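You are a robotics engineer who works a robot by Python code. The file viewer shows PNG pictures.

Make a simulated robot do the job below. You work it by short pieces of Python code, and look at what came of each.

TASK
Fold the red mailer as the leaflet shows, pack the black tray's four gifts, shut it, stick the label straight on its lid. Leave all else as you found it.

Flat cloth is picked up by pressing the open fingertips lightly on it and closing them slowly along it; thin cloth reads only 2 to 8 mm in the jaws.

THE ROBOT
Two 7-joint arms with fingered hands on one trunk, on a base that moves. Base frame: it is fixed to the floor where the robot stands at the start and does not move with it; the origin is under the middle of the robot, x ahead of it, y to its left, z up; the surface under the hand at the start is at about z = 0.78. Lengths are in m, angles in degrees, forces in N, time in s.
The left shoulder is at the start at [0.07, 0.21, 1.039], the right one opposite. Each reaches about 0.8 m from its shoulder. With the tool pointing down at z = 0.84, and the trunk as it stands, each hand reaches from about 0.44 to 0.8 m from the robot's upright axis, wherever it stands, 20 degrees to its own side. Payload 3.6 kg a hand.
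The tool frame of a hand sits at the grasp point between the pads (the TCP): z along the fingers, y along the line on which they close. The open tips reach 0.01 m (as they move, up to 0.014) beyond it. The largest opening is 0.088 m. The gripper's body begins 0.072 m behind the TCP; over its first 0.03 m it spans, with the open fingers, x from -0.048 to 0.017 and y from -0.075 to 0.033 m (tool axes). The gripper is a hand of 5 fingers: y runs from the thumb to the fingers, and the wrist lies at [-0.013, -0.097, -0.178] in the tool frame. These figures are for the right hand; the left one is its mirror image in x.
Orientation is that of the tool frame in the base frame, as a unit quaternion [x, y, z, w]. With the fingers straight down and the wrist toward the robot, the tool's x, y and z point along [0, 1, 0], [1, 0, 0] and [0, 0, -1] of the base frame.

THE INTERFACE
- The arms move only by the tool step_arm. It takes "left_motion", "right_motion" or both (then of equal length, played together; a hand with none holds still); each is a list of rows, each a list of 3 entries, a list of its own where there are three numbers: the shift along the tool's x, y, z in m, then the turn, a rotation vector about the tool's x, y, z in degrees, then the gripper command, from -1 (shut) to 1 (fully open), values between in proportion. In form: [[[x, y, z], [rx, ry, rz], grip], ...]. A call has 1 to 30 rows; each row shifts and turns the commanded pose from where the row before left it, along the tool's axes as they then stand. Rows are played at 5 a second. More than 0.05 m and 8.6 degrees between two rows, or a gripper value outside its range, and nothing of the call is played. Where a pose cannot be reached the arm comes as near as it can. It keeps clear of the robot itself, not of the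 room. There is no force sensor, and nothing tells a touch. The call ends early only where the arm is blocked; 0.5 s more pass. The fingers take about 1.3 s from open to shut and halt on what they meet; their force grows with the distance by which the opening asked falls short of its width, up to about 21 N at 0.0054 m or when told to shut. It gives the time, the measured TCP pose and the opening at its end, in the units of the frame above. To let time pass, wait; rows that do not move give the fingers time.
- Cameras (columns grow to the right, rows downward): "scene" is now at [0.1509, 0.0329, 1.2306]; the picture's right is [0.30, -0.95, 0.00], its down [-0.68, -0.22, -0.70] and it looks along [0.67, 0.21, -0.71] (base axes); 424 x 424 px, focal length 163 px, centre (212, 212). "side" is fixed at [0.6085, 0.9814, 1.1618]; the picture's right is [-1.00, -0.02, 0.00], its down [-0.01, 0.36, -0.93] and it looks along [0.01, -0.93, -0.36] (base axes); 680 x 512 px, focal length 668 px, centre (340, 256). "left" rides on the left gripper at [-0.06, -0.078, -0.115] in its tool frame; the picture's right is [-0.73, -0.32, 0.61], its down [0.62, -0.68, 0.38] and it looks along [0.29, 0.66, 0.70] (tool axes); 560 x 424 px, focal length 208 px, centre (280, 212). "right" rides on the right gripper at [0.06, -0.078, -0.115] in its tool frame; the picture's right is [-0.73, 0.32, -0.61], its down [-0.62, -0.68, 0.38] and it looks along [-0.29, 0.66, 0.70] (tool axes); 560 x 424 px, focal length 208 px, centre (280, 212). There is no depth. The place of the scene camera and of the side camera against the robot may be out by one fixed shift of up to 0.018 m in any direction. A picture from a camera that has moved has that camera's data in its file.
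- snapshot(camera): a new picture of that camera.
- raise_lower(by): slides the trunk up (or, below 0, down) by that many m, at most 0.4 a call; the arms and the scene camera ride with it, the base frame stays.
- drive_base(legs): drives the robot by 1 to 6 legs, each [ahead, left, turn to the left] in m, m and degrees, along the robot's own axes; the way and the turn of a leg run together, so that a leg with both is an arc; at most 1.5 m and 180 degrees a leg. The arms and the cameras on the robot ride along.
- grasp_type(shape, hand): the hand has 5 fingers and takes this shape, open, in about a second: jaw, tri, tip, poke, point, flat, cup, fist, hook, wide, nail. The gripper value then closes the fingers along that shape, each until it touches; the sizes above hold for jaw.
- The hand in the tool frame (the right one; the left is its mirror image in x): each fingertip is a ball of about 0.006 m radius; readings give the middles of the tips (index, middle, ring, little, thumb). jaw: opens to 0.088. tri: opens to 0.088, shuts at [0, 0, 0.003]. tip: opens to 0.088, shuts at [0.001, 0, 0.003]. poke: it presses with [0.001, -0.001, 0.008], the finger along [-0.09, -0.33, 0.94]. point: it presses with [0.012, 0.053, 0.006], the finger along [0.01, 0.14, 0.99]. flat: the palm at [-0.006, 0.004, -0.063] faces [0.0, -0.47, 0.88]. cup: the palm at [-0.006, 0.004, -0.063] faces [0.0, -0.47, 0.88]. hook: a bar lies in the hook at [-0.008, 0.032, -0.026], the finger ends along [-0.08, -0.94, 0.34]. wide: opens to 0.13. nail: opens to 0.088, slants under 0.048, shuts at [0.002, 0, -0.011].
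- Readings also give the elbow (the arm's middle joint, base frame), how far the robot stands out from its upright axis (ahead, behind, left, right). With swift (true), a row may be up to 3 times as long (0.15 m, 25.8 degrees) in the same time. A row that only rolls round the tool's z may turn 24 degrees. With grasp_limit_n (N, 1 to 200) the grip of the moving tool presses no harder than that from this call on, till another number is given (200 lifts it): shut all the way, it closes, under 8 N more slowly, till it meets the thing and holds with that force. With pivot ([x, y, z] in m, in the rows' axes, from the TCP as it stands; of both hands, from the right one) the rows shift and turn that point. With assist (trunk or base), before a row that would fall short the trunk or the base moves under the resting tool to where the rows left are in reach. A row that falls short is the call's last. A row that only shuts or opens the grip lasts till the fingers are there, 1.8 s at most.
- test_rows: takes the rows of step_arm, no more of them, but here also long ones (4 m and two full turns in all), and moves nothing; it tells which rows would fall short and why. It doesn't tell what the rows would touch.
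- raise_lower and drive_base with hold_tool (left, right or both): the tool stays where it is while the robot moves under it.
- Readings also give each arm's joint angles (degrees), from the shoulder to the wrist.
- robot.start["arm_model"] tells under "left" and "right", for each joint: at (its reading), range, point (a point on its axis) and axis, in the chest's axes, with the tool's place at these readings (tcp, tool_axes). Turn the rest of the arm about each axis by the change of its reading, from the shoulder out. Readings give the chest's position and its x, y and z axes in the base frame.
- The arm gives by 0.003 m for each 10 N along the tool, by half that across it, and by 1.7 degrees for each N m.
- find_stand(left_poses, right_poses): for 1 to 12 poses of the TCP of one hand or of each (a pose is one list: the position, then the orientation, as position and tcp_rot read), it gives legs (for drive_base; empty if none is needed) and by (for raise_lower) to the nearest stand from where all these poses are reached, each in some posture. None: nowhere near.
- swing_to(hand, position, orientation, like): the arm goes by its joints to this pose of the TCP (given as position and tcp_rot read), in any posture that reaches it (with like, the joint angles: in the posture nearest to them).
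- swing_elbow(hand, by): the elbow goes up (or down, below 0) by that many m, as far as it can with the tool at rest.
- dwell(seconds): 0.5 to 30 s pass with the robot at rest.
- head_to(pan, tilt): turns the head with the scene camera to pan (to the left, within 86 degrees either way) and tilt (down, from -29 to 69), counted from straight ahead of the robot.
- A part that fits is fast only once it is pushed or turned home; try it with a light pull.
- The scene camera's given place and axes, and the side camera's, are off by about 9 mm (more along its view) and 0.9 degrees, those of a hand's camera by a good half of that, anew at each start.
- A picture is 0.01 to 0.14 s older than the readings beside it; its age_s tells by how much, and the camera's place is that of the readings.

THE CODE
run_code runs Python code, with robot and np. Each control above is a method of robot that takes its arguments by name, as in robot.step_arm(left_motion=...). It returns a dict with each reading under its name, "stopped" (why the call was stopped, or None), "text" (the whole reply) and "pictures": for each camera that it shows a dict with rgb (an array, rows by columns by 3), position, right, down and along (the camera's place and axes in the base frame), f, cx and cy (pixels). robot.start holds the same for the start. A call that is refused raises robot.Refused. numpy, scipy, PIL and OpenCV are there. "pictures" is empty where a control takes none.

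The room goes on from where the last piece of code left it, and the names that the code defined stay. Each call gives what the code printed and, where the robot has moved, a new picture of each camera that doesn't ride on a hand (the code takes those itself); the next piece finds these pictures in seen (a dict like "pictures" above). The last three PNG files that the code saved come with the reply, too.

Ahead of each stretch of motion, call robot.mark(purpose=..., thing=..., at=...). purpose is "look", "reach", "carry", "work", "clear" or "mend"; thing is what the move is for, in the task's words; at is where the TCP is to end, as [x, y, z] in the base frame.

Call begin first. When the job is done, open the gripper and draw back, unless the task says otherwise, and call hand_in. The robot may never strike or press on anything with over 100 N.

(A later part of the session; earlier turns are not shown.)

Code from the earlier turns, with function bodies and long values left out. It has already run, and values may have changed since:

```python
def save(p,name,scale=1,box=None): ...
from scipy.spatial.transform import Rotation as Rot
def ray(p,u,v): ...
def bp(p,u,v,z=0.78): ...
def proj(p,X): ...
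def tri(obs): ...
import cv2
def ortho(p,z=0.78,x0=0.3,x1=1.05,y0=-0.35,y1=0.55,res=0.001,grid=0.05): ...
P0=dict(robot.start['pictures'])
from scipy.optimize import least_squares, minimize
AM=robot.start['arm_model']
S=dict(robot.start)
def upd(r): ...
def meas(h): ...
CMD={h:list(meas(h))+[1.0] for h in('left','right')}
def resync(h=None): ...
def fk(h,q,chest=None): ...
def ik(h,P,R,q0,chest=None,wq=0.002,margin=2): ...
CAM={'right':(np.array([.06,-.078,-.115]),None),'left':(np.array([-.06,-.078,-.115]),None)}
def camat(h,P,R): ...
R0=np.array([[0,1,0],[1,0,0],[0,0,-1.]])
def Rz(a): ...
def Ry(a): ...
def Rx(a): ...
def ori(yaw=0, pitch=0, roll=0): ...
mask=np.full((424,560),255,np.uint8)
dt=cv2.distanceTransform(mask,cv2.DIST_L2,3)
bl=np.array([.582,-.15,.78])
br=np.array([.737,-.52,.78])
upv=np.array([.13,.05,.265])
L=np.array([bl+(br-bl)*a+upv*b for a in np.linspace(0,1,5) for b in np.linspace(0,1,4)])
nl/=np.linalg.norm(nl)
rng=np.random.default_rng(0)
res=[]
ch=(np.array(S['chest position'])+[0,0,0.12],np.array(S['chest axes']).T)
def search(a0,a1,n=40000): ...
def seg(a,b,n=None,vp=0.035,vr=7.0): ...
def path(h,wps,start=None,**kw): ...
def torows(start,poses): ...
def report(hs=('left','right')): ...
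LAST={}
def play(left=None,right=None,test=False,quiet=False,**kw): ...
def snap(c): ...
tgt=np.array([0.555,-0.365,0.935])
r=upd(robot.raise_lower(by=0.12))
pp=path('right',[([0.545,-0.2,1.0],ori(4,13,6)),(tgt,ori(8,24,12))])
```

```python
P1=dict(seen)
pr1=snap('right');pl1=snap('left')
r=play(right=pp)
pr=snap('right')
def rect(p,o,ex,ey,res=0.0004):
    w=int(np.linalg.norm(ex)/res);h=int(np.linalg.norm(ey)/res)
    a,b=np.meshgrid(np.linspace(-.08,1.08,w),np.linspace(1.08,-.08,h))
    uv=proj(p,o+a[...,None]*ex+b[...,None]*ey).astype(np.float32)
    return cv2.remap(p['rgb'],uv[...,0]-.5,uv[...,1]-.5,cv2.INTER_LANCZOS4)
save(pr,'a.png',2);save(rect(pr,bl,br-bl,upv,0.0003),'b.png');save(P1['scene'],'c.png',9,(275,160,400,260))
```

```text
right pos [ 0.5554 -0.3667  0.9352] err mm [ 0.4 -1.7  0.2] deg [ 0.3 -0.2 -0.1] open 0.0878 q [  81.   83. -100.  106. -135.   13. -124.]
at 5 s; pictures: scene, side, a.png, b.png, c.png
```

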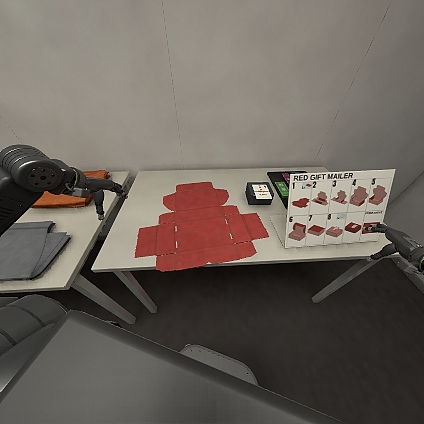

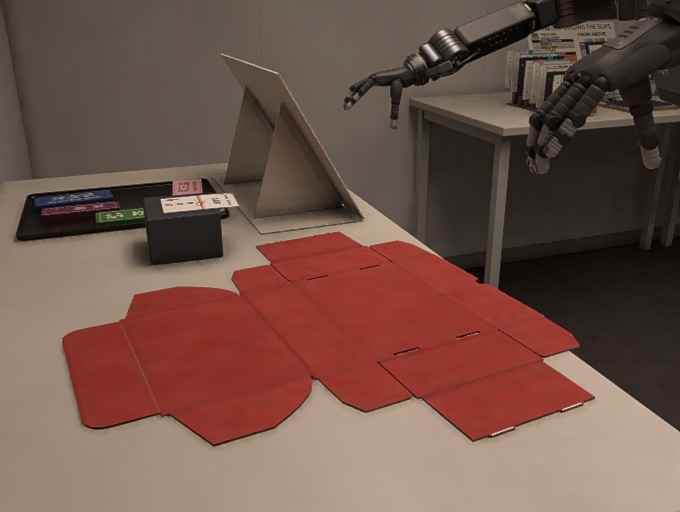

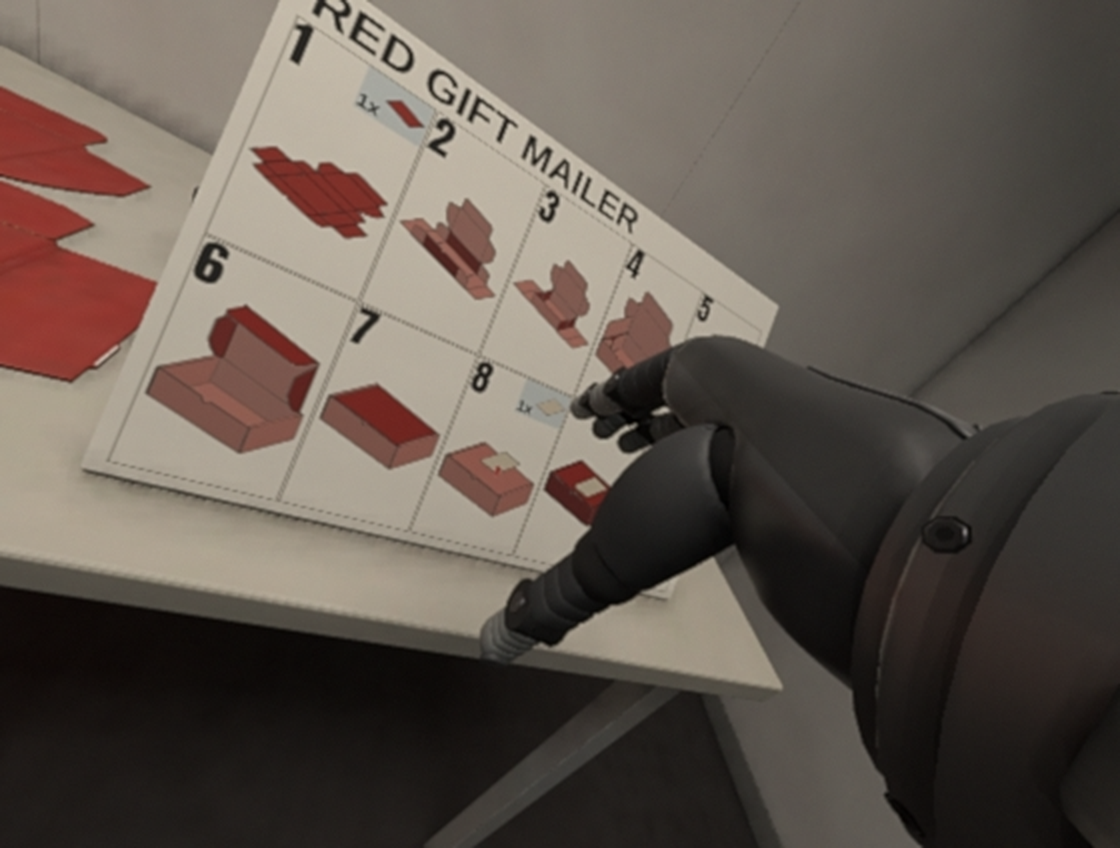

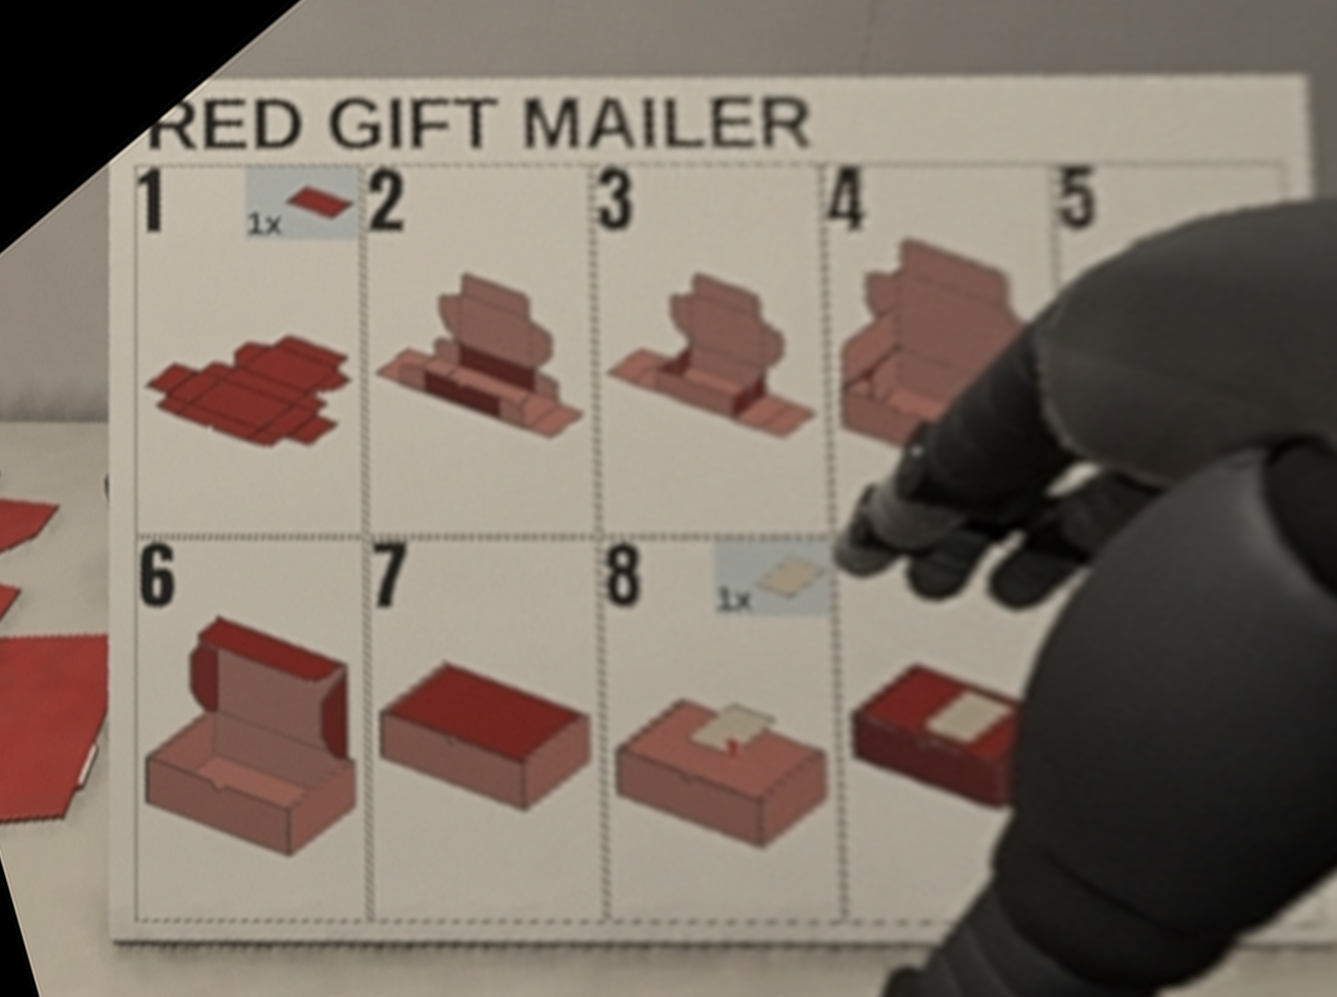

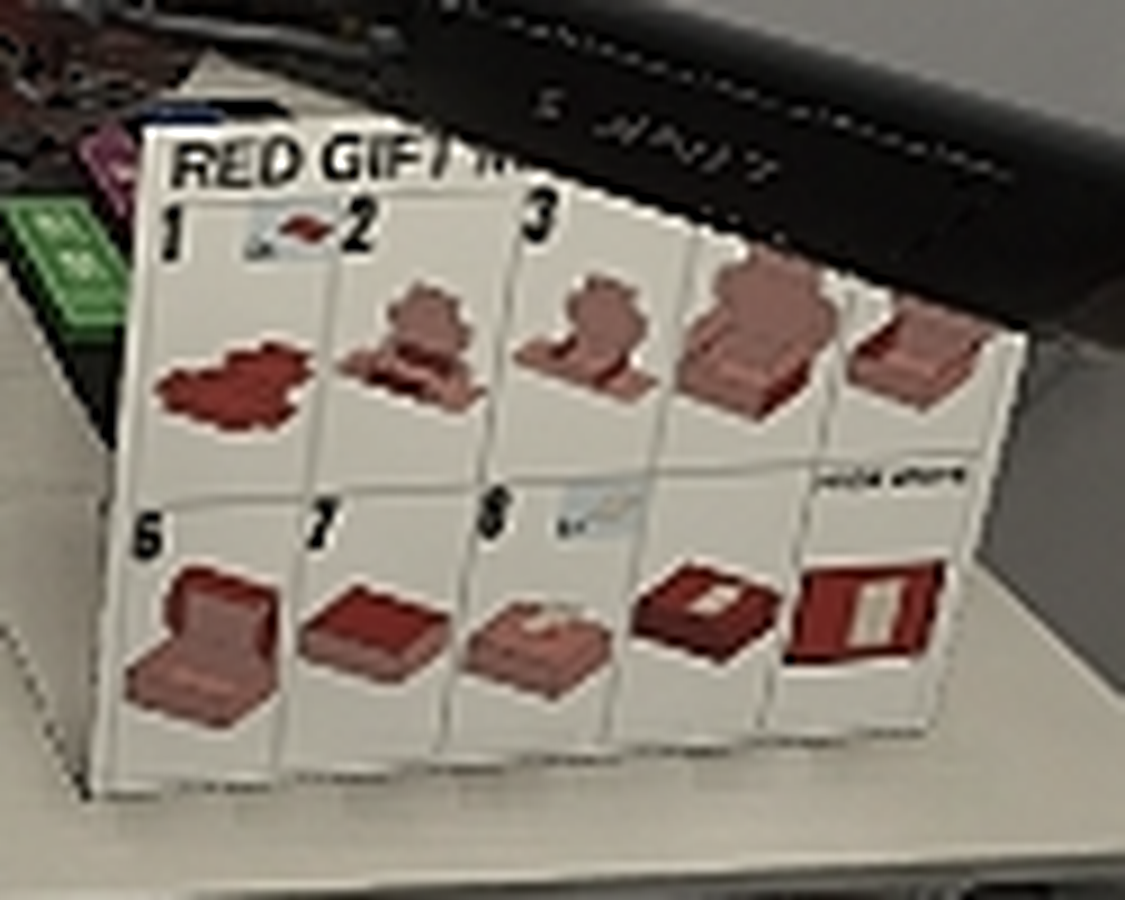

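```python
tgt=np.array([0.615,-0.525,0.915]);Rt=ori(-2,30,17)
c=camat('right',tgt,Rt)
for a in (.6,.8,.97):
    for b in (.1,.5,.85):
        uv=proj(c,bl+(br-bl)*a+upv*b);print(a,b,uv.round(),dt[int(np.clip(uv[1],0,423)),int(uv[0])].round())
print((tgt-bl)@nl)
pp=path('right',[(tgt,Rt)])
r=play(right=pp,test=True)
```

```text
0.6 0.1 [ 93. 237.] 89.0
0.6 0.5 [123. 127.] 117.0
0.6 0.85 [148.  36.] 33.0
0.8 0.1 [177. 246.] 86.0
0.8 0.5 [200. 154.] 99.0
0.8 0.85 [219.  77.] 74.0
0.97 0.1 [228. 251.] 50.0
0.97 0.5 [247. 170.] 47.0
0.97 0.85 [263. 103.] 96.0
0.16411191938988484
every row is in reach
right fingertips at the last pose, as now bent (base frame): [[0.658, -0.529, 0.938], [0.658, -0.542, 0.934], [0.656, -0.556, 0.932], [0.646, -0.572, 0.94], [0.572, -0.517, 0.89]]
at 5 s; pictures: scene, side
```

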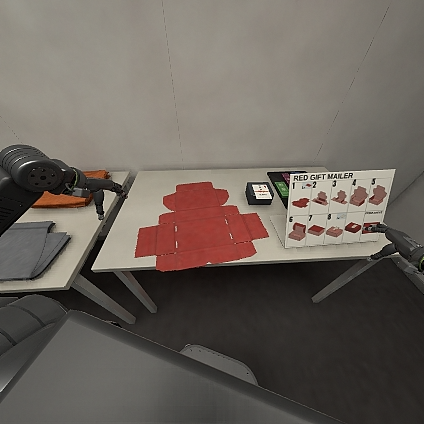

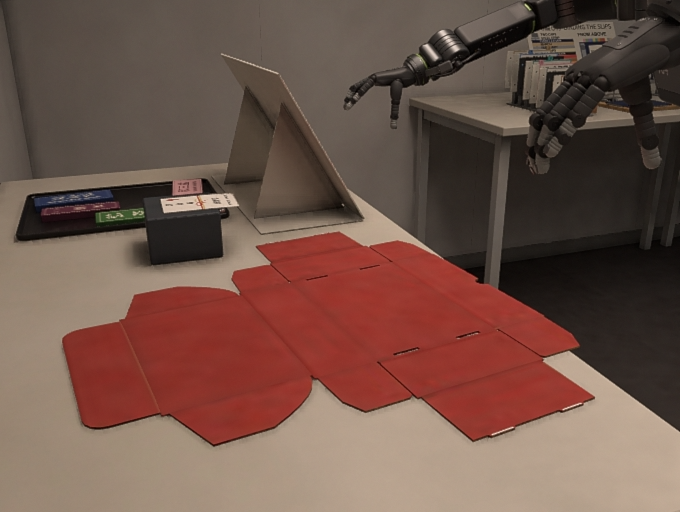

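```python
P2=dict(seen)
tgt=np.array([0.64,-0.53,0.915])
robot.mark(purpose='look',thing='leaflet',at=tgt.tolist())
r=play(right=path('right',[(tgt,Rt)]))
pr2=snap('right')
save(pr2,'a.png',2);im=rect(pr2,bl,br-bl,upv,0.0002);save(im,'b.png',1,(900,100,2000,1480))
```

```text
right pos [ 0.6384 -0.5313  0.9137] err mm [-1.6 -1.3 -1.3] deg [ 0.3 -0.1 -0.1] open 0.0878 q [  96.   64. -136.   58. -128.  -21. -105.]
at 8 s; pictures: scene, side, a.png, b.png
```

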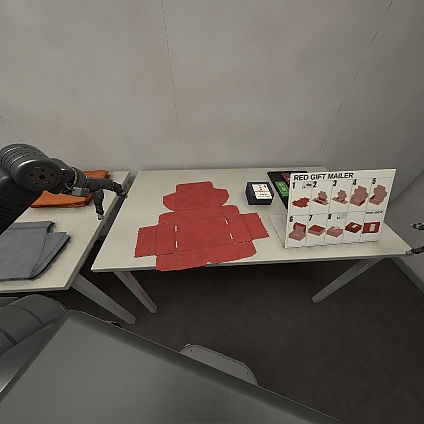

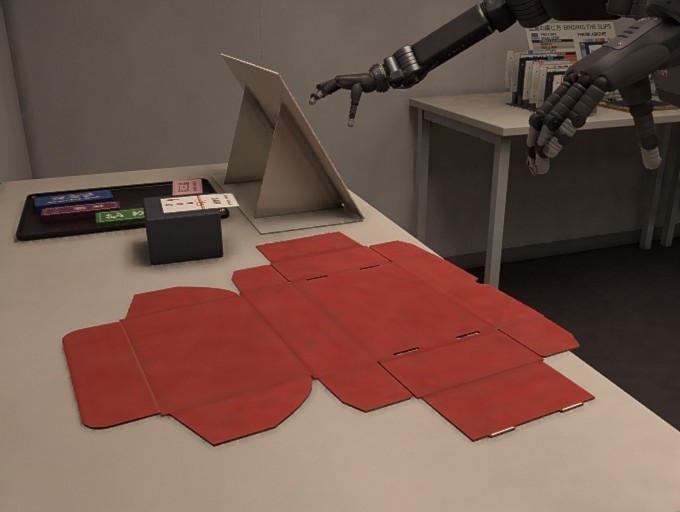

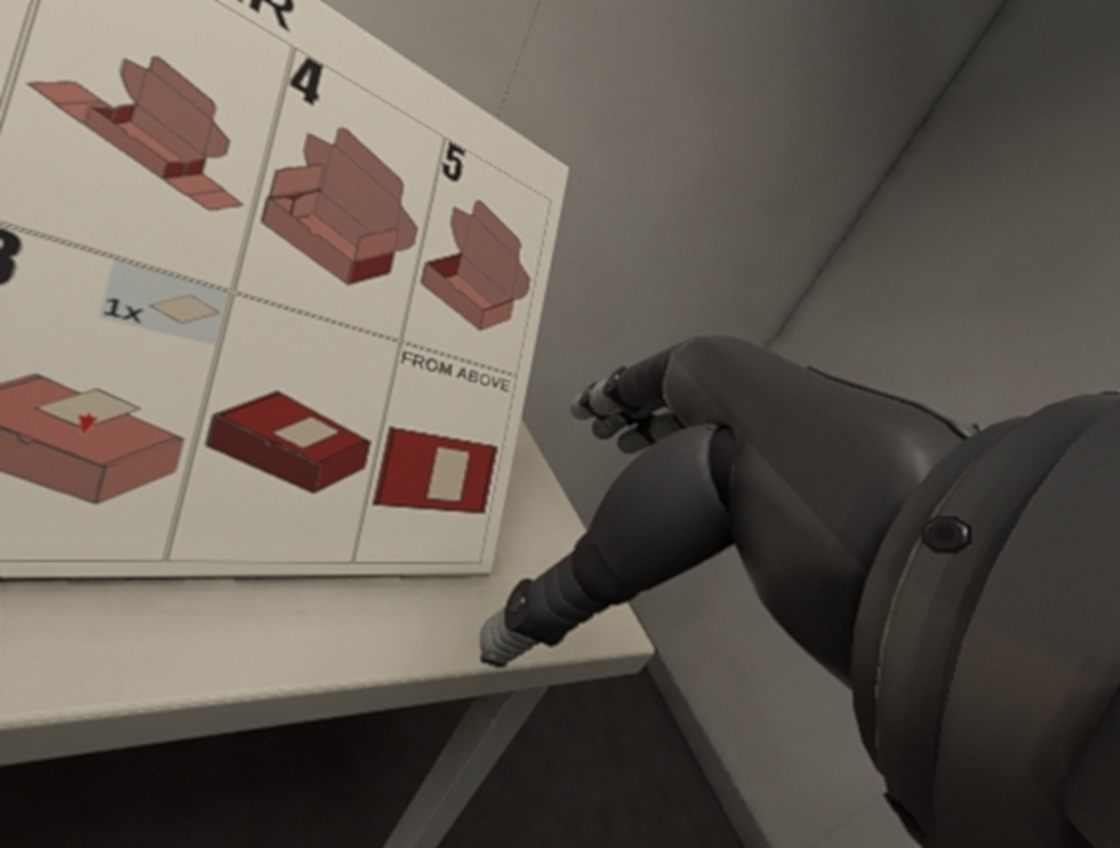

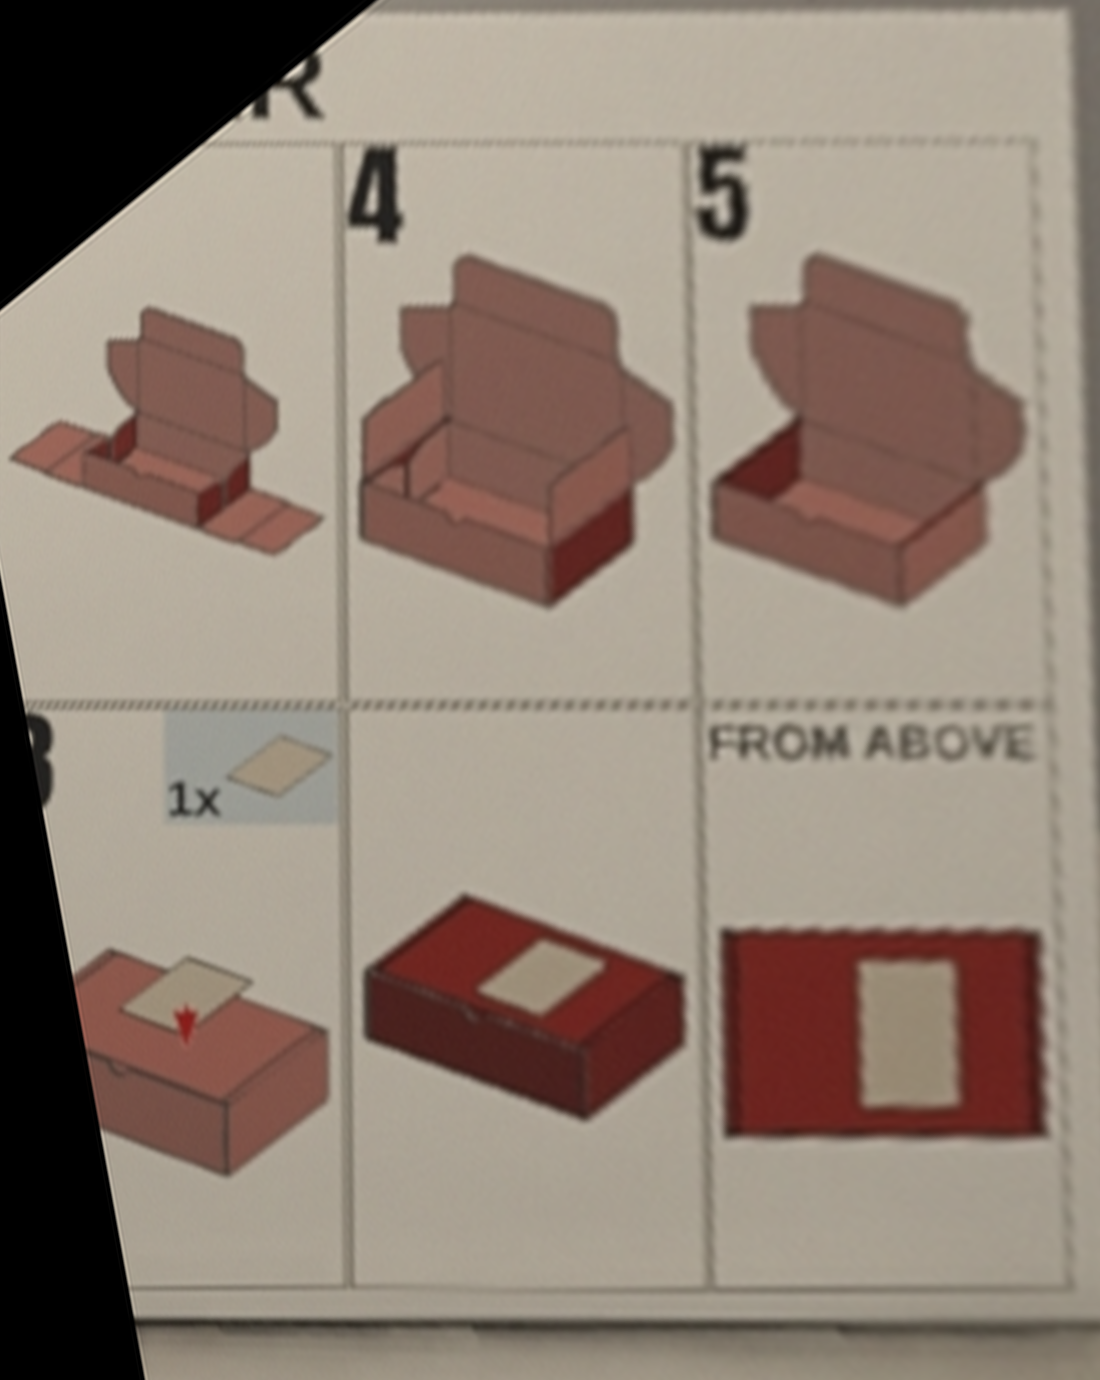

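```python
P3=dict(seen)
BOX=dict(c=np.array([0.551,0.190,0.78]),psi=27.3)
def B(u,v,w=0.0): return BOX['c']+Rz(BOX['psi'])@np.array([u,v,w])
def toB(X): return (np.array(X)-BOX['c'])@Rz(BOX['psi'])
def orthoB(p,w=0.003,u0=-0.2,u1=0.45,v0=-0.33,v1=0.33,res=0.0006,grid=0.05):
    us=np.arange(u1,u0,-res);vs=np.arange(v1,v0,-res)
    U,V=np.meshgrid(us,vs,indexing='ij')
    P=np.stack([U,V,np.full_like(U,w)],-1)@Rz(BOX['psi']).T+BOX['c']
    uv=proj(p,P).astype(np.float32);uv[(P-np.array(p['position']))@np.array(p['along'])<0.01]=-10
    im=np.ascontiguousarray(cv2.remap(p['rgb'],uv[...,0]-0.5,uv[...,1]-0.5,cv2.INTER_CUBIC))
    if grid:
        for x in np.arange(np.ceil(u0/grid)*grid,u1,grid):
            r=int(round((u1-x)/res));cv2.putText(im,'%.2f'%x,(2,r+4),0,0.4,(0,255,255),1)
            for y in np.arange(np.ceil(v0/grid)*grid,v1,grid):
                cv2.circle(im,(int(round((v1-y)/res)),r),1,(0,255,255),-1)
        for y in np.arange(np.ceil(v0/grid)*grid,v1,grid):
            cv2.putText(im,'%.2f'%y,(int(round((v1-y)/res))-14,12),0,0.4,(0,255,255),1)
    return im
save(orthoB(pl1),'a.png');save(orthoB(pr1),'b.png');save(orthoB(P3['scene']),'c.png')
```

```text
at 8 s; pictures: a.png, b.png, c.png
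```

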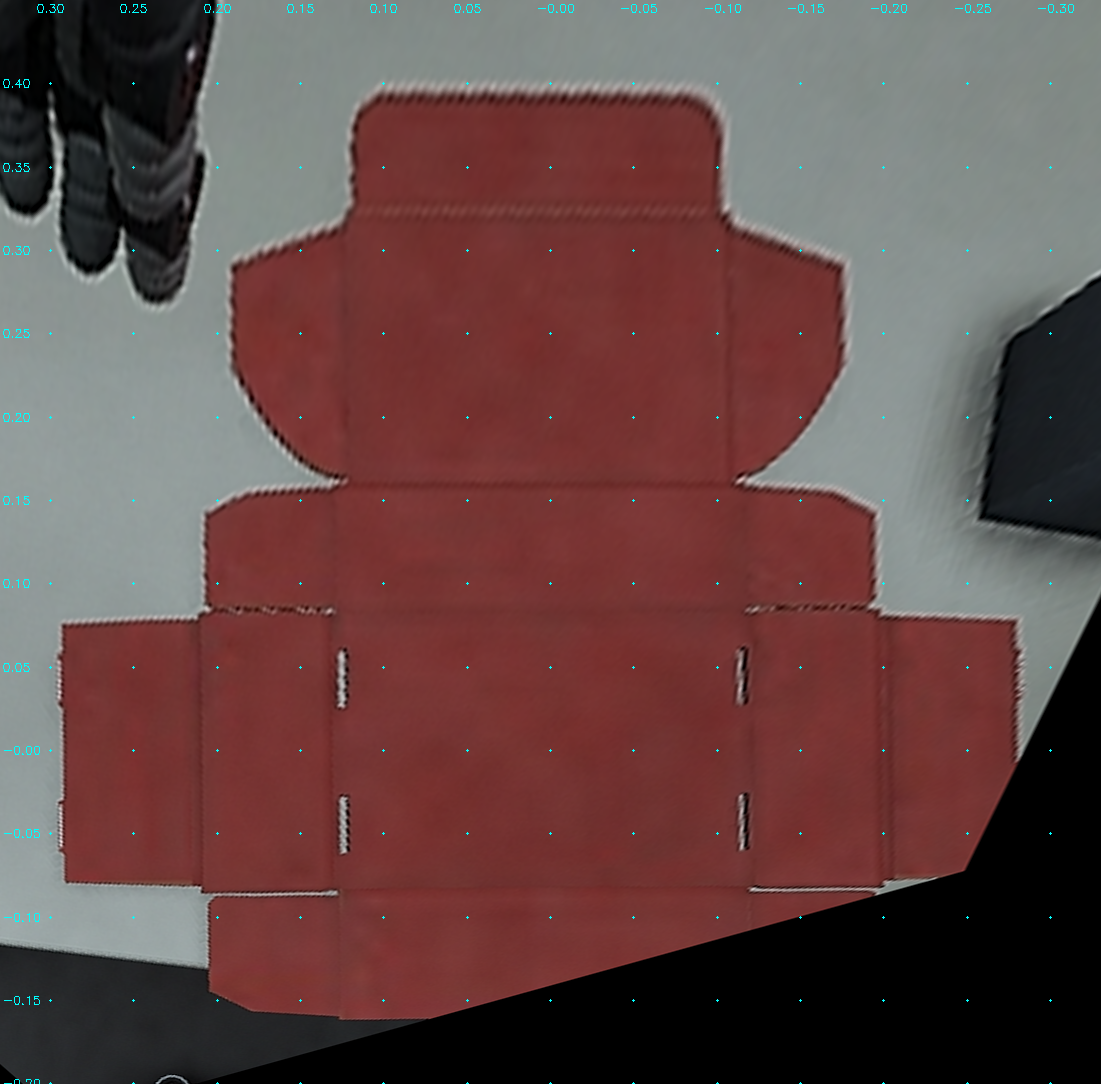

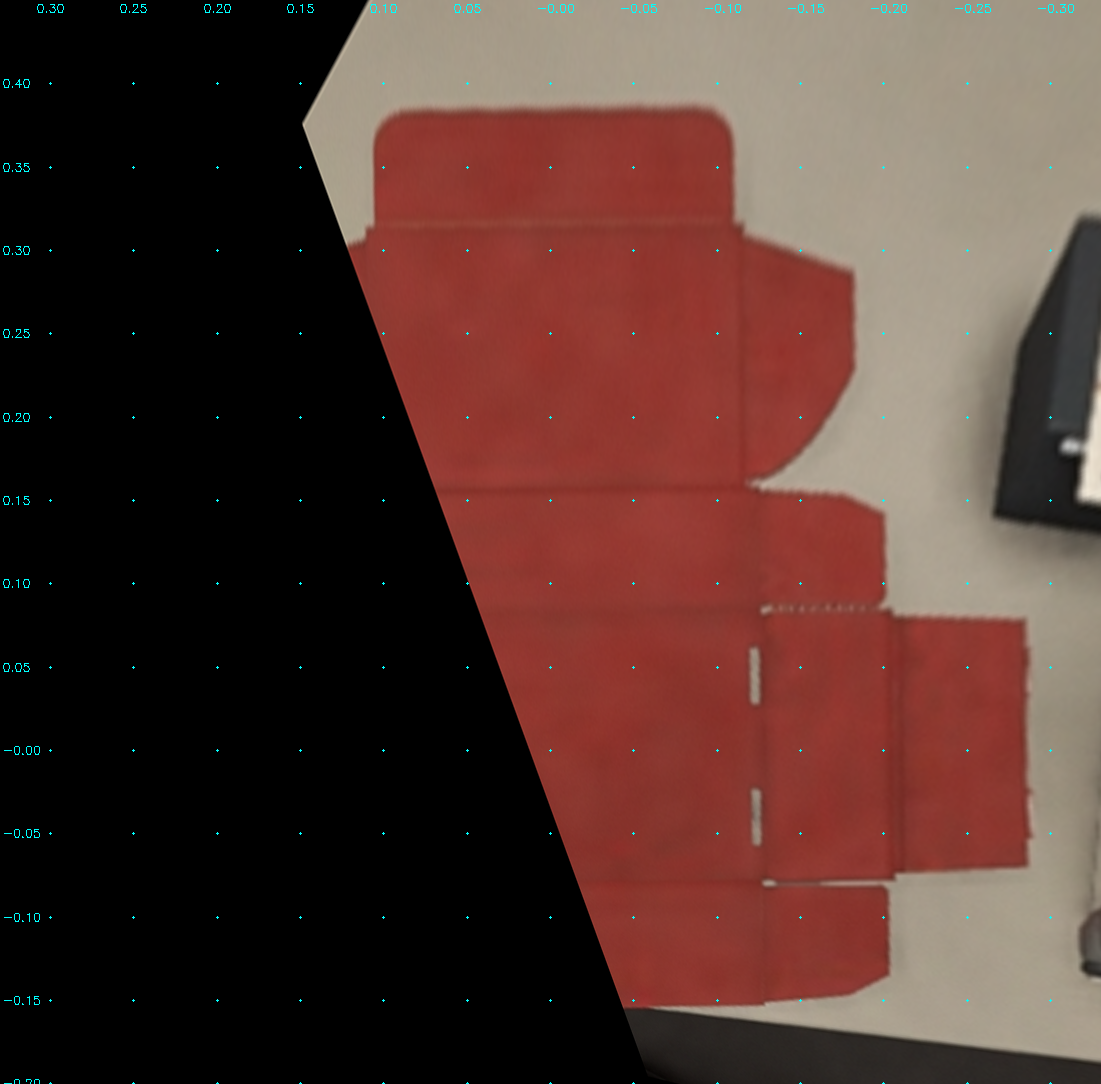

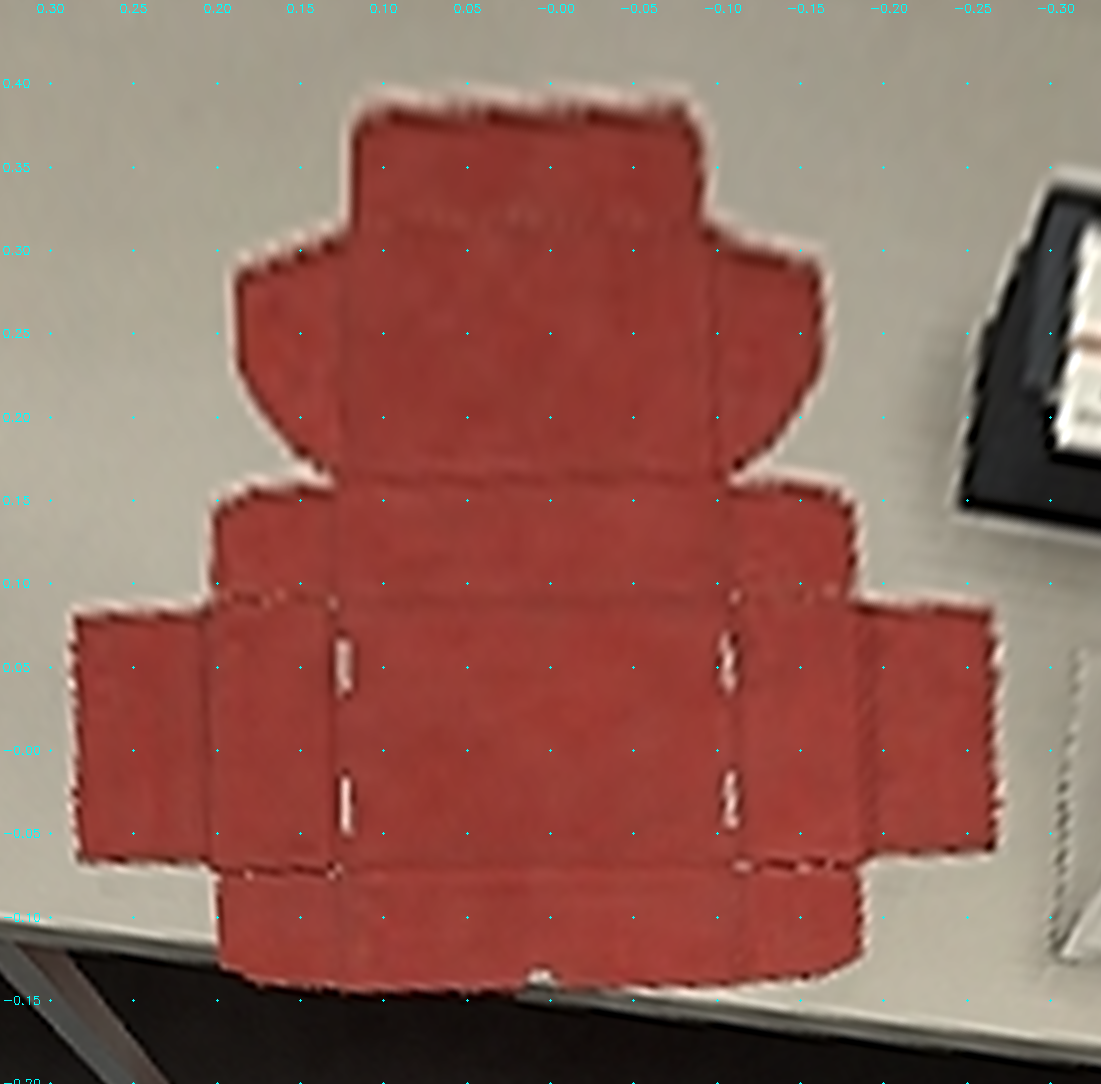

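```python
sd=np.mean([snap('side')['rgb'].astype(float) for i in range(6)],0)
g=lambda im,k=1.5:np.clip(im*k,0,255).astype(np.uint8)
save(g(sd),'a.png',5,(370,330,610,460));save(g(sd),'b.png',5,(50,280,330,460));save(g(sd),'c.png',6,(220,220,440,310))
```

```text
at 8 s; pictures: a.png, b.png, c.png
```

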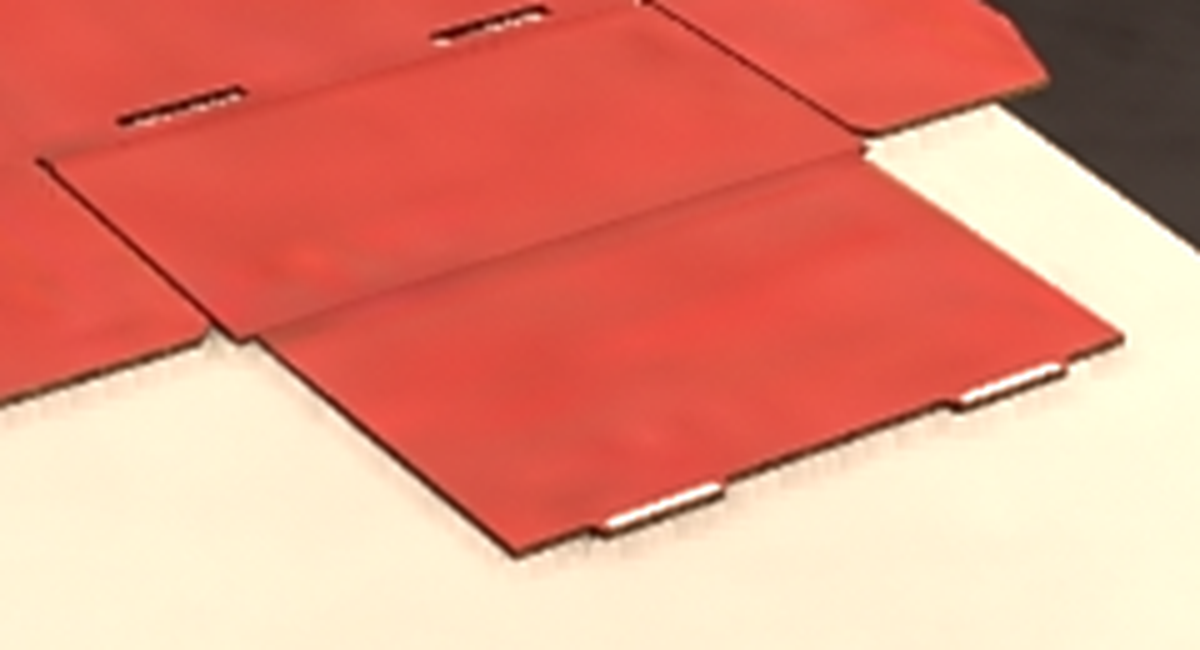

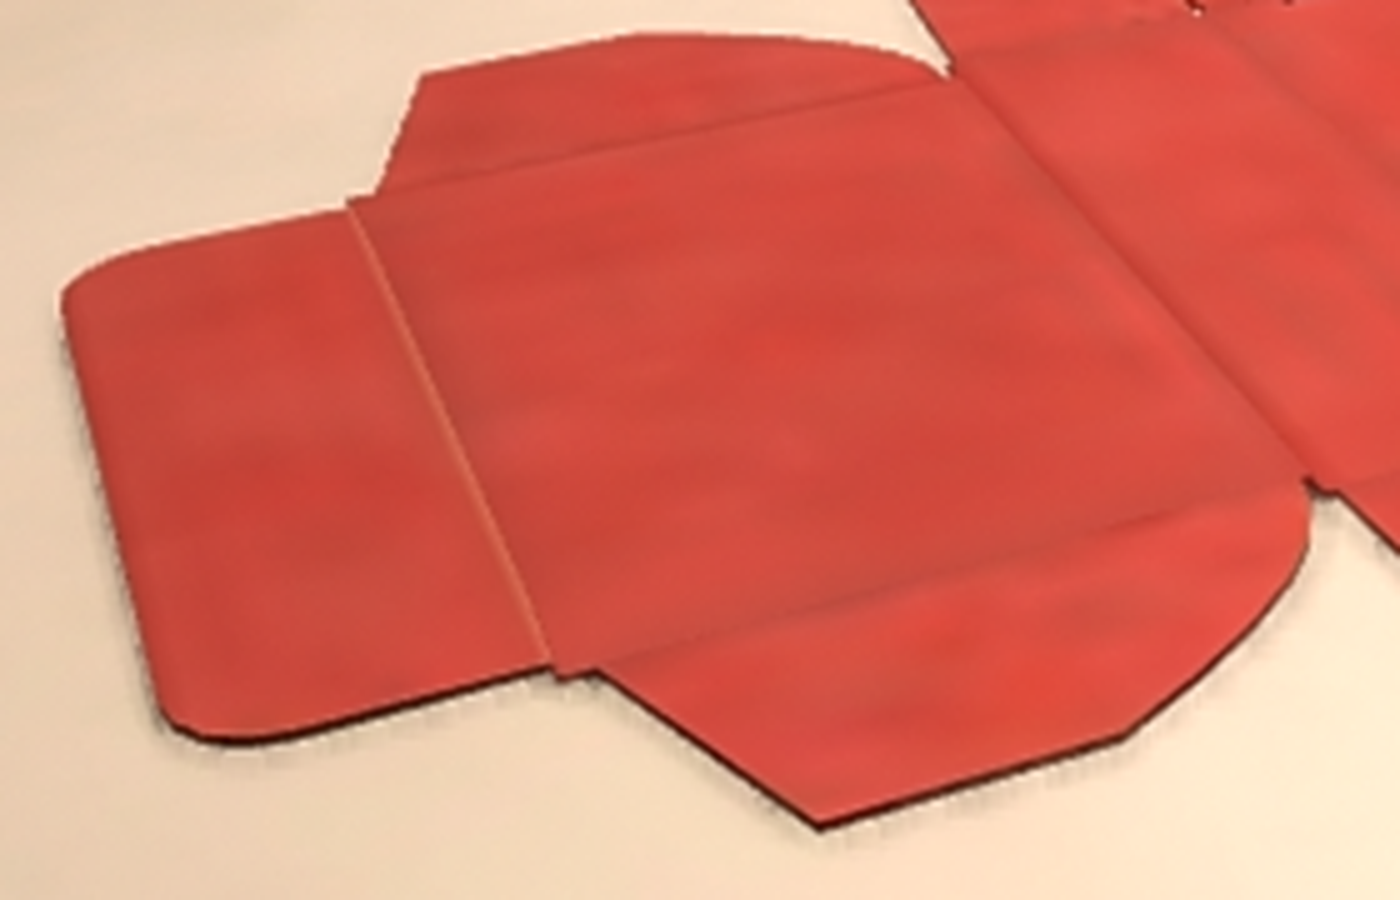

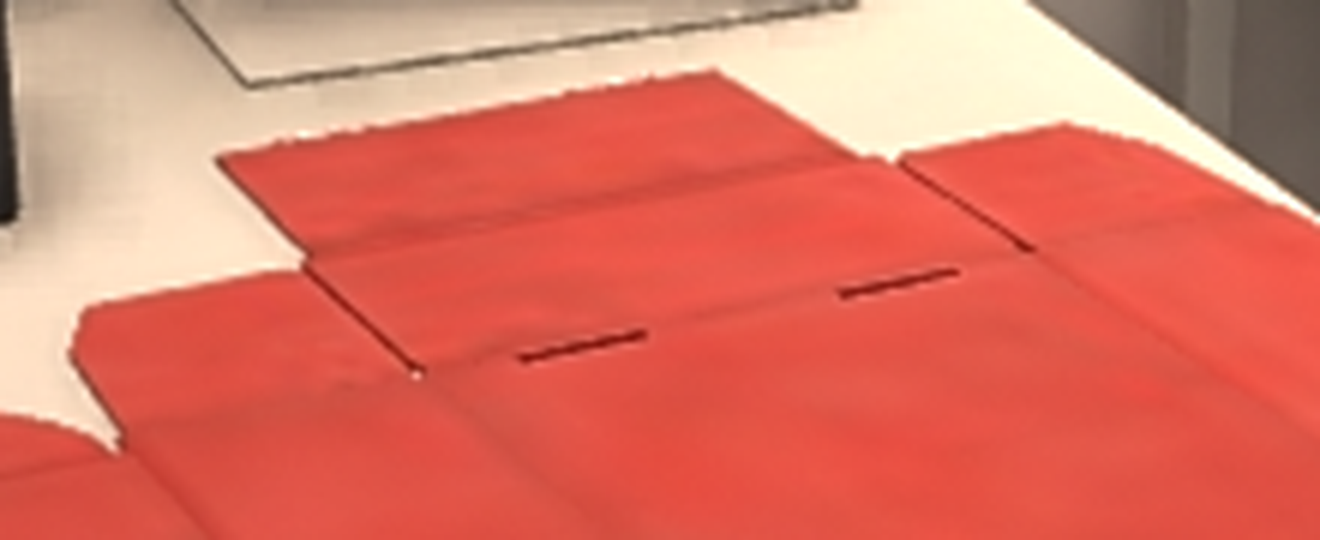

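```python
from scipy.ndimage import map_coordinates, gaussian_filter
D=dict(a=.126,b=.0825,af=.1235,hf=.075,hb=.076,e=.076,e0=.003,e1=.073,e2=.070,e3=.057,ec=.053,
 ll=.158,al=.113,at=.107,tl=.069,dl=.067,d1=.150,d2=.131,d3=.072,hs=.076,ws=.008,hi=.076,bi0=.079,bi1=.076,bs=.083,sv=.120,su=.043,sl=.0165)
def panels(D):
    d=type('o',(),D);a,b=d.a,d.b;p={}
    # name: parent, hinge point, outward direction, polygon, flags of outline edges
    p['base']=(None,None,None,[(-b,-a),(-b,a),(b,a),(b,-a)],[0,0,0,0])
    p['F']=('base',(-b,0),(-1,0),[(-b,-d.af),(-b-d.hf,-d.af),(-b-d.hf,-.012),(-b-d.hf,.012),(-b-d.hf,d.af),(-b,d.af)],[0,1,0,1,0,0])
    p['K']=('base',(b,0),(1,0),[(b,-d.af),(b+d.hb,-d.af),(b+d.hb,d.af),(b,d.af)],[0,0,0,0])
    u1=b+d.hb;u2=u1+d.ll
    p['lid']=('K',(u1,0),(1,0),[(u1,-d.al),(u2,-d.al),(u2,d.al),(u1,d.al)],[0,0,0,0])
    p['T']=('lid',(u2,0),(1,0),[(u2,-d.at),(u2+d.tl-.02,-d.at),(u2+d.tl-.006,-d.at+.006),(u2+d.tl,-d.at+.02),(u2+d.tl,d.at-.02),(u2+d.tl-.006,d.at-.006),(u2+d.tl-.02,d.at),(u2,d.at)],[1,0,0,1,0,0,1,0])
    for s,n in((1,'l'),(-1,'r')):
        for t,m in((-1,'F'),(1,'K')):
            p['e'+m+n]=(m,(0,s*d.af),(0,s),[(t*(b+d.e0),s*d.af),(t*(b+d.e0),s*(d.af+d.e)),(t*(b+d.e3),s*(d.af+d.e)),(t*(b+d.e2),s*(d.af+d.ec)),(t*(b+d.e1),s*d.af)],[0,1,1,1,0])
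        p['S'+n]=('base',(0,s*a),(0,s),[(-d.bs,s*a),(-d.bs,s*(a+d.hs)),(d.bs,s*(a+d.hs)),(d.bs,s*a)],[0,0,0,0])
        v1=a+d.hs;v2=v1+d.ws;v3=v2+d.hi
        p['R'+n]=('S'+n,(0,s*v1),(0,s),[(-d.bi0,s*v1),(-d.bi0,s*v2),(d.bi0,s*v2),(d.bi0,s*v1)],[0,0,0,0])
        p['I'+n]=('R'+n,(0,s*v2),(0,s),[(-d.bi0,s*v2),(-d.bi1,s*v3),(-.062,s*v3),(-.022,s*v3),(.022,s*v3),(.062,s*v3),(d.bi1,s*v3),(d.bi0,s*v2)],[1,1,0,1,0,1,1,0])
        p['D'+n]=('lid',(0,s*d.al),(0,s),[(u1+.003,s*d.al),(u1+.010,s*(d.al+.02)),(u1+.035,s*(d.al+.045)),(u1+d.d3,s*(d.al+d.dl)),(u1+d.d2,s*(d.al+d.dl)),(u1+d.d1,s*d.al)],[0,0,0,1,1,0])
    return p
def fold(D,ang,c,psi,tilt=(0,0)):
    p=panels(D);T={};out={}
    for n,(par,hp,od,poly,fl) in p.items():
        if par is None: T[n]=(Rz(psi)@Rx(tilt[0])@Ry(tilt[1]),np.array(c,float))
        else:
            R,t=T[par];ax=np.cross([od[0],od[1],0],[0,0,1.]);Ri=Rot.from_rotvec(ax*np.radians(ang.get(n,0))).as_matrix();hp=np.array([*hp,0.])
            T[n]=(R@Ri,t+R@(hp-Ri@hp))
        R,t=T[n];out[n]=(np.c_[np.array(poly),np.zeros(len(poly))]@R.T+t,fl,R[:,2])
    return out,T
# camera corrections: shift and turn in the camera's own axes
CAL={k:np.zeros(6) for k in('left','right','scene','side')}
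def fix(p,k,cal=None):
    c=(cal or CAL)[k];M=np.array([p['right'],p['down'],p['along']]).T
    q=dict(p);q['position']=np.array(p['position'])+M@c[:3];M=M@Rot.from_rotvec(c[3:]).as_matrix()
    q['right'],q['down'],q['along']=M.T;return q
def overlay(p,geo,scale=2,box=None,extra=None,gain=1.0):
    im=cv2.resize(np.clip(p['rgb']*gain,0,255).astype(np.uint8),None,fx=scale,fy=scale,interpolation=cv2.INTER_CUBIC)
    for n,(X,fl,nz) in (geo or {}).items():
        if ((X-p['position'])@p['along']).min()<0.02: continue
        uv=proj(p,X)*scale-0.5
        cv2.polylines(im,[np.round(uv*16).astype(np.int32)],True,(0,255,255),1,cv2.LINE_AA,4)
    for X in (extra if extra is not None else []):
        if (X-p['position'])@p['along']>0.01: cv2.circle(im,tuple(np.round(proj(p,X)*scale).astype(int).tolist()),3,(255,255,0),-1)
    if box: im=im[int(box[1]*scale):int(box[3]*scale),int(box[0]*scale):int(box[2]*scale)]
    return im
views=[('left',P0['left']),('right',P0['right']),('left',pl1),('right',pr1),('scene',P0['scene']),('scene',P3['scene']),('side',P0['side']),('right',pr)]
def redness(p):
    im=p['rgb'].astype(float);return im[...,0]-0.5*(im[...,1]+im[...,2])
REDS=[redness(p) for k,p in views]
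def edgepts(geo,nper=0.008):
    out=[]
    for n,(X,fl,nz) in geo.items():
        for i,f in enumerate(fl):
            if f:
                m=max(2,int(np.linalg.norm(X[(i+1)%len(X)]-X[i])/nper))
                out+=[(n,i,s) for s in np.linspace(.15,.85,m)]
    return out
def findedges(p,red,geo,E,rad):
    obs=[]
    for n,i,s in E:
        X=geo[n][0];A,Bq=X[i],X[(i+1)%len(X)];Q=A+(Bq-A)*s
        if (Q-p['position'])@p['along']<0.05: continue
        uv=proj(p,Q);t=proj(p,Q+(Bq-A)*.01)-uv;t/=np.linalg.norm(t);nn=np.array([t[1],-t[0]])
        if nn@(proj(p,Q+(X.mean(0)-Q)*.05)-uv)>0: nn=-nn
        ss=np.arange(-rad-2,rad+2.01,.25);pts=uv+ss[:,None]*nn-.5
        if pts.min()<1 or pts[:,0].max()>red.shape[1]-2 or pts[:,1].max()>red.shape[0]-2: continue
        v=np.mean([map_coordinates(red,(pts+t*o)[:,::-1].T,order=1) for o in(-1,0,1)],0)
        hi,lo=np.median(v[:6]),np.median(v[-6:])
        if hi-lo<35: continue
        k=np.where((v[:-1]>=(hi+lo)/2)&(v[1:]<(hi+lo)/2))[0]
        if len(k)!=1: continue
        k=k[0];so=ss[k]+.25*(v[k]-(hi+lo)/2)/(v[k]-v[k+1])
        obs.append((n,i,s,uv+so*nn,nn))
    return obs
dk=list(D);ak=['F','K','lid','T','Sl','Sr','Il','Ir','eFl','eFr','eKl','eKr','Dl','Dr'];ck=list(CAL)
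x0=np.r_[[D[k] for k in dk],np.zeros(len(ak)),0.551,0.190,0.782,27.3,np.zeros(24),np.zeros(4)]
sig=np.r_[np.full(len(dk),.002),np.full(len(ak),3.),.02,.02,.01,3,np.tile([.003]*3+[.005]*3,2),np.tile([.005,.005,.008]+[.009]*3,2),np.full(4,.3)]
def unpack(x):
    i=len(dk);j=i+len(ak)
    return dict(zip(dk,x[:i])),dict(zip(ak,x[i:j])),x[j:j+3],x[j+3],{k:x[j+4+6*m:j+10+6*m] for m,k in enumerate(ck)},dict(zip(ck,x[-4:]))
x=x0.copy()
for it,rad in enumerate((11,7,4,3,2.5)):
    D_,A_,c_,psi_,cal_,bias=unpack(x);geo,_=fold(D_,A_,c_,psi_);E=edgepts(geo)
    OBS=[findedges(fix(p,k,cal_),R_,geo,E,rad*(0.5 if k=='scene' and rad>4 else 1.5 if k=='side' and rad>4 else 1)) for (k,p),R_ in zip(views,REDS)]
    def resid(x):
        D_,A_,c_,psi_,cal_,bias=unpack(x);geo,_=fold(D_,A_,c_,psi_);r=[(x-x0)/sig]
        for (k,p),obs in zip(views,OBS):
            if not obs: continue
            Q=np.array([geo[n][0][i]*(1-s)+geo[n][0][(i+1)%len(geo[n][0])]*s for n,i,s,_,_ in obs])
            r.append((((proj(fix(p,k,cal_),Q)-np.array([o[3] for o in obs]))*np.array([o[4] for o in obs])).sum(1)+bias[k])/0.6)
        return np.concatenate(r)
    s=least_squares(resid,x,loss='soft_l1',x_scale=sig,max_nfev=15);x=s.x
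    print([len(o) for o in OBS],np.median(np.abs(s.fun[len(x):]))*.6)
D_,A_,c_,psi_,cal_,bias=unpack(x)
print({k:round(v*1000,1) for k,v in D_.items()});print({k:round(v,1) for k,v in A_.items()});print(c_,psi_,bias)
for k in ck:print(k,(cal_[k][:3]*1000).round(1),np.degrees(cal_[k][3:]).round(2))
geo,_=fold(D_,A_,c_,psi_)
save(overlay(fix(P0['side'],'side',cal_),geo,2.5,(40,210,620,470),gain=1.4),'a.png');save(overlay(fix(pl1,'left',cal_),geo,3,(200,0,560,330)),'b.png');save(overlay(fix(P0['right'],'right',cal_),geo,2.5,(0,0,330,424)),'c.png')
```

```text
[113, 84, 142, 111, 186, 189, 174, 28] 0.1167838879385025
[121, 90, 147, 116, 196, 197, 194, 40] 0.10092474240385878
[125, 92, 150, 117, 196, 197, 202, 50] 0.10427976178537862
[126, 93, 152, 117, 198, 198, 203, 53] 0.10184081197819092
[126, 93, 153, 118, 199, 199, 204, 55] 0.09949141643303352
{'a': np.float64(126.1), 'b': np.float64(84.5), 'af': np.float64(123.8), 'hf': np.float64(75.4), 'hb': np.float64(77.4), 'e': np.float64(77.3), 'e0': np.float64(3.0), 'e1': np.float64(73.0), 'e2': np.float64(69.8), 'e3': np.float64(57.2), 'ec': np.float64(52.2), 'll': np.float64(159.6), 'al': np.float64(115.4), 'at': np.float64(110.5), 'tl': np.float64(70.6), 'dl': np.float64(68.2), 'd1': np.float64(152.4), 'd2': np.float64(128.2), 'd3': np.float64(72.0), 'hs': np.float64(76.1), 'ws': np.float64(8.1), 'hi': np.float64(76.1), 'bi0': np.float64(79.4), 'bi1': np.float64(76.5), 'bs': np.float64(83.0), 'sv': np.float64(120.0), 'su': np.float64(43.0), 'sl': np.float64(16.5)}
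{'F': np.float64(0.6), 'K': np.float64(-1.0), 'lid': np.float64(0.9), 'T': np.float64(-0.2), 'Sl': np.float64(-0.2), 'Sr': np.float64(-0.8), 'Il': np.float64(0.5), 'Ir': np.float64(1.2), 'eFl': np.float64(0.4), 'eFr': np.float64(-0.3), 'eKl': np.float64(0.3), 'eKr': np.float64(-0.3), 'Dl': np.float64(0.3), 'Dr': np.float64(-0.2)}
[0.54977054 0.19069076 0.78358978] 27.74140927691676 {'left': np.float64(-0.03170248797228395), 'right': np.float64(-0.2367414489612681), 'scene': np.float64(-0.20881548930371122), 'side': np.float64(0.1446365949811921)}
left [ 0.3 -1.5  3.1] [ 0.13  0.48 -0.26]
right [  2.6  -0.3 -10.2] [-0.2  -0.05  0.01]
scene [  0.3   4.7 -32.7] [0.06 0.74 0.08]
side [10.8  2.9 -8.5] [-0.14 -0.03  0.08]
at 8 s; pictures: a.png, b.png, c.png
```

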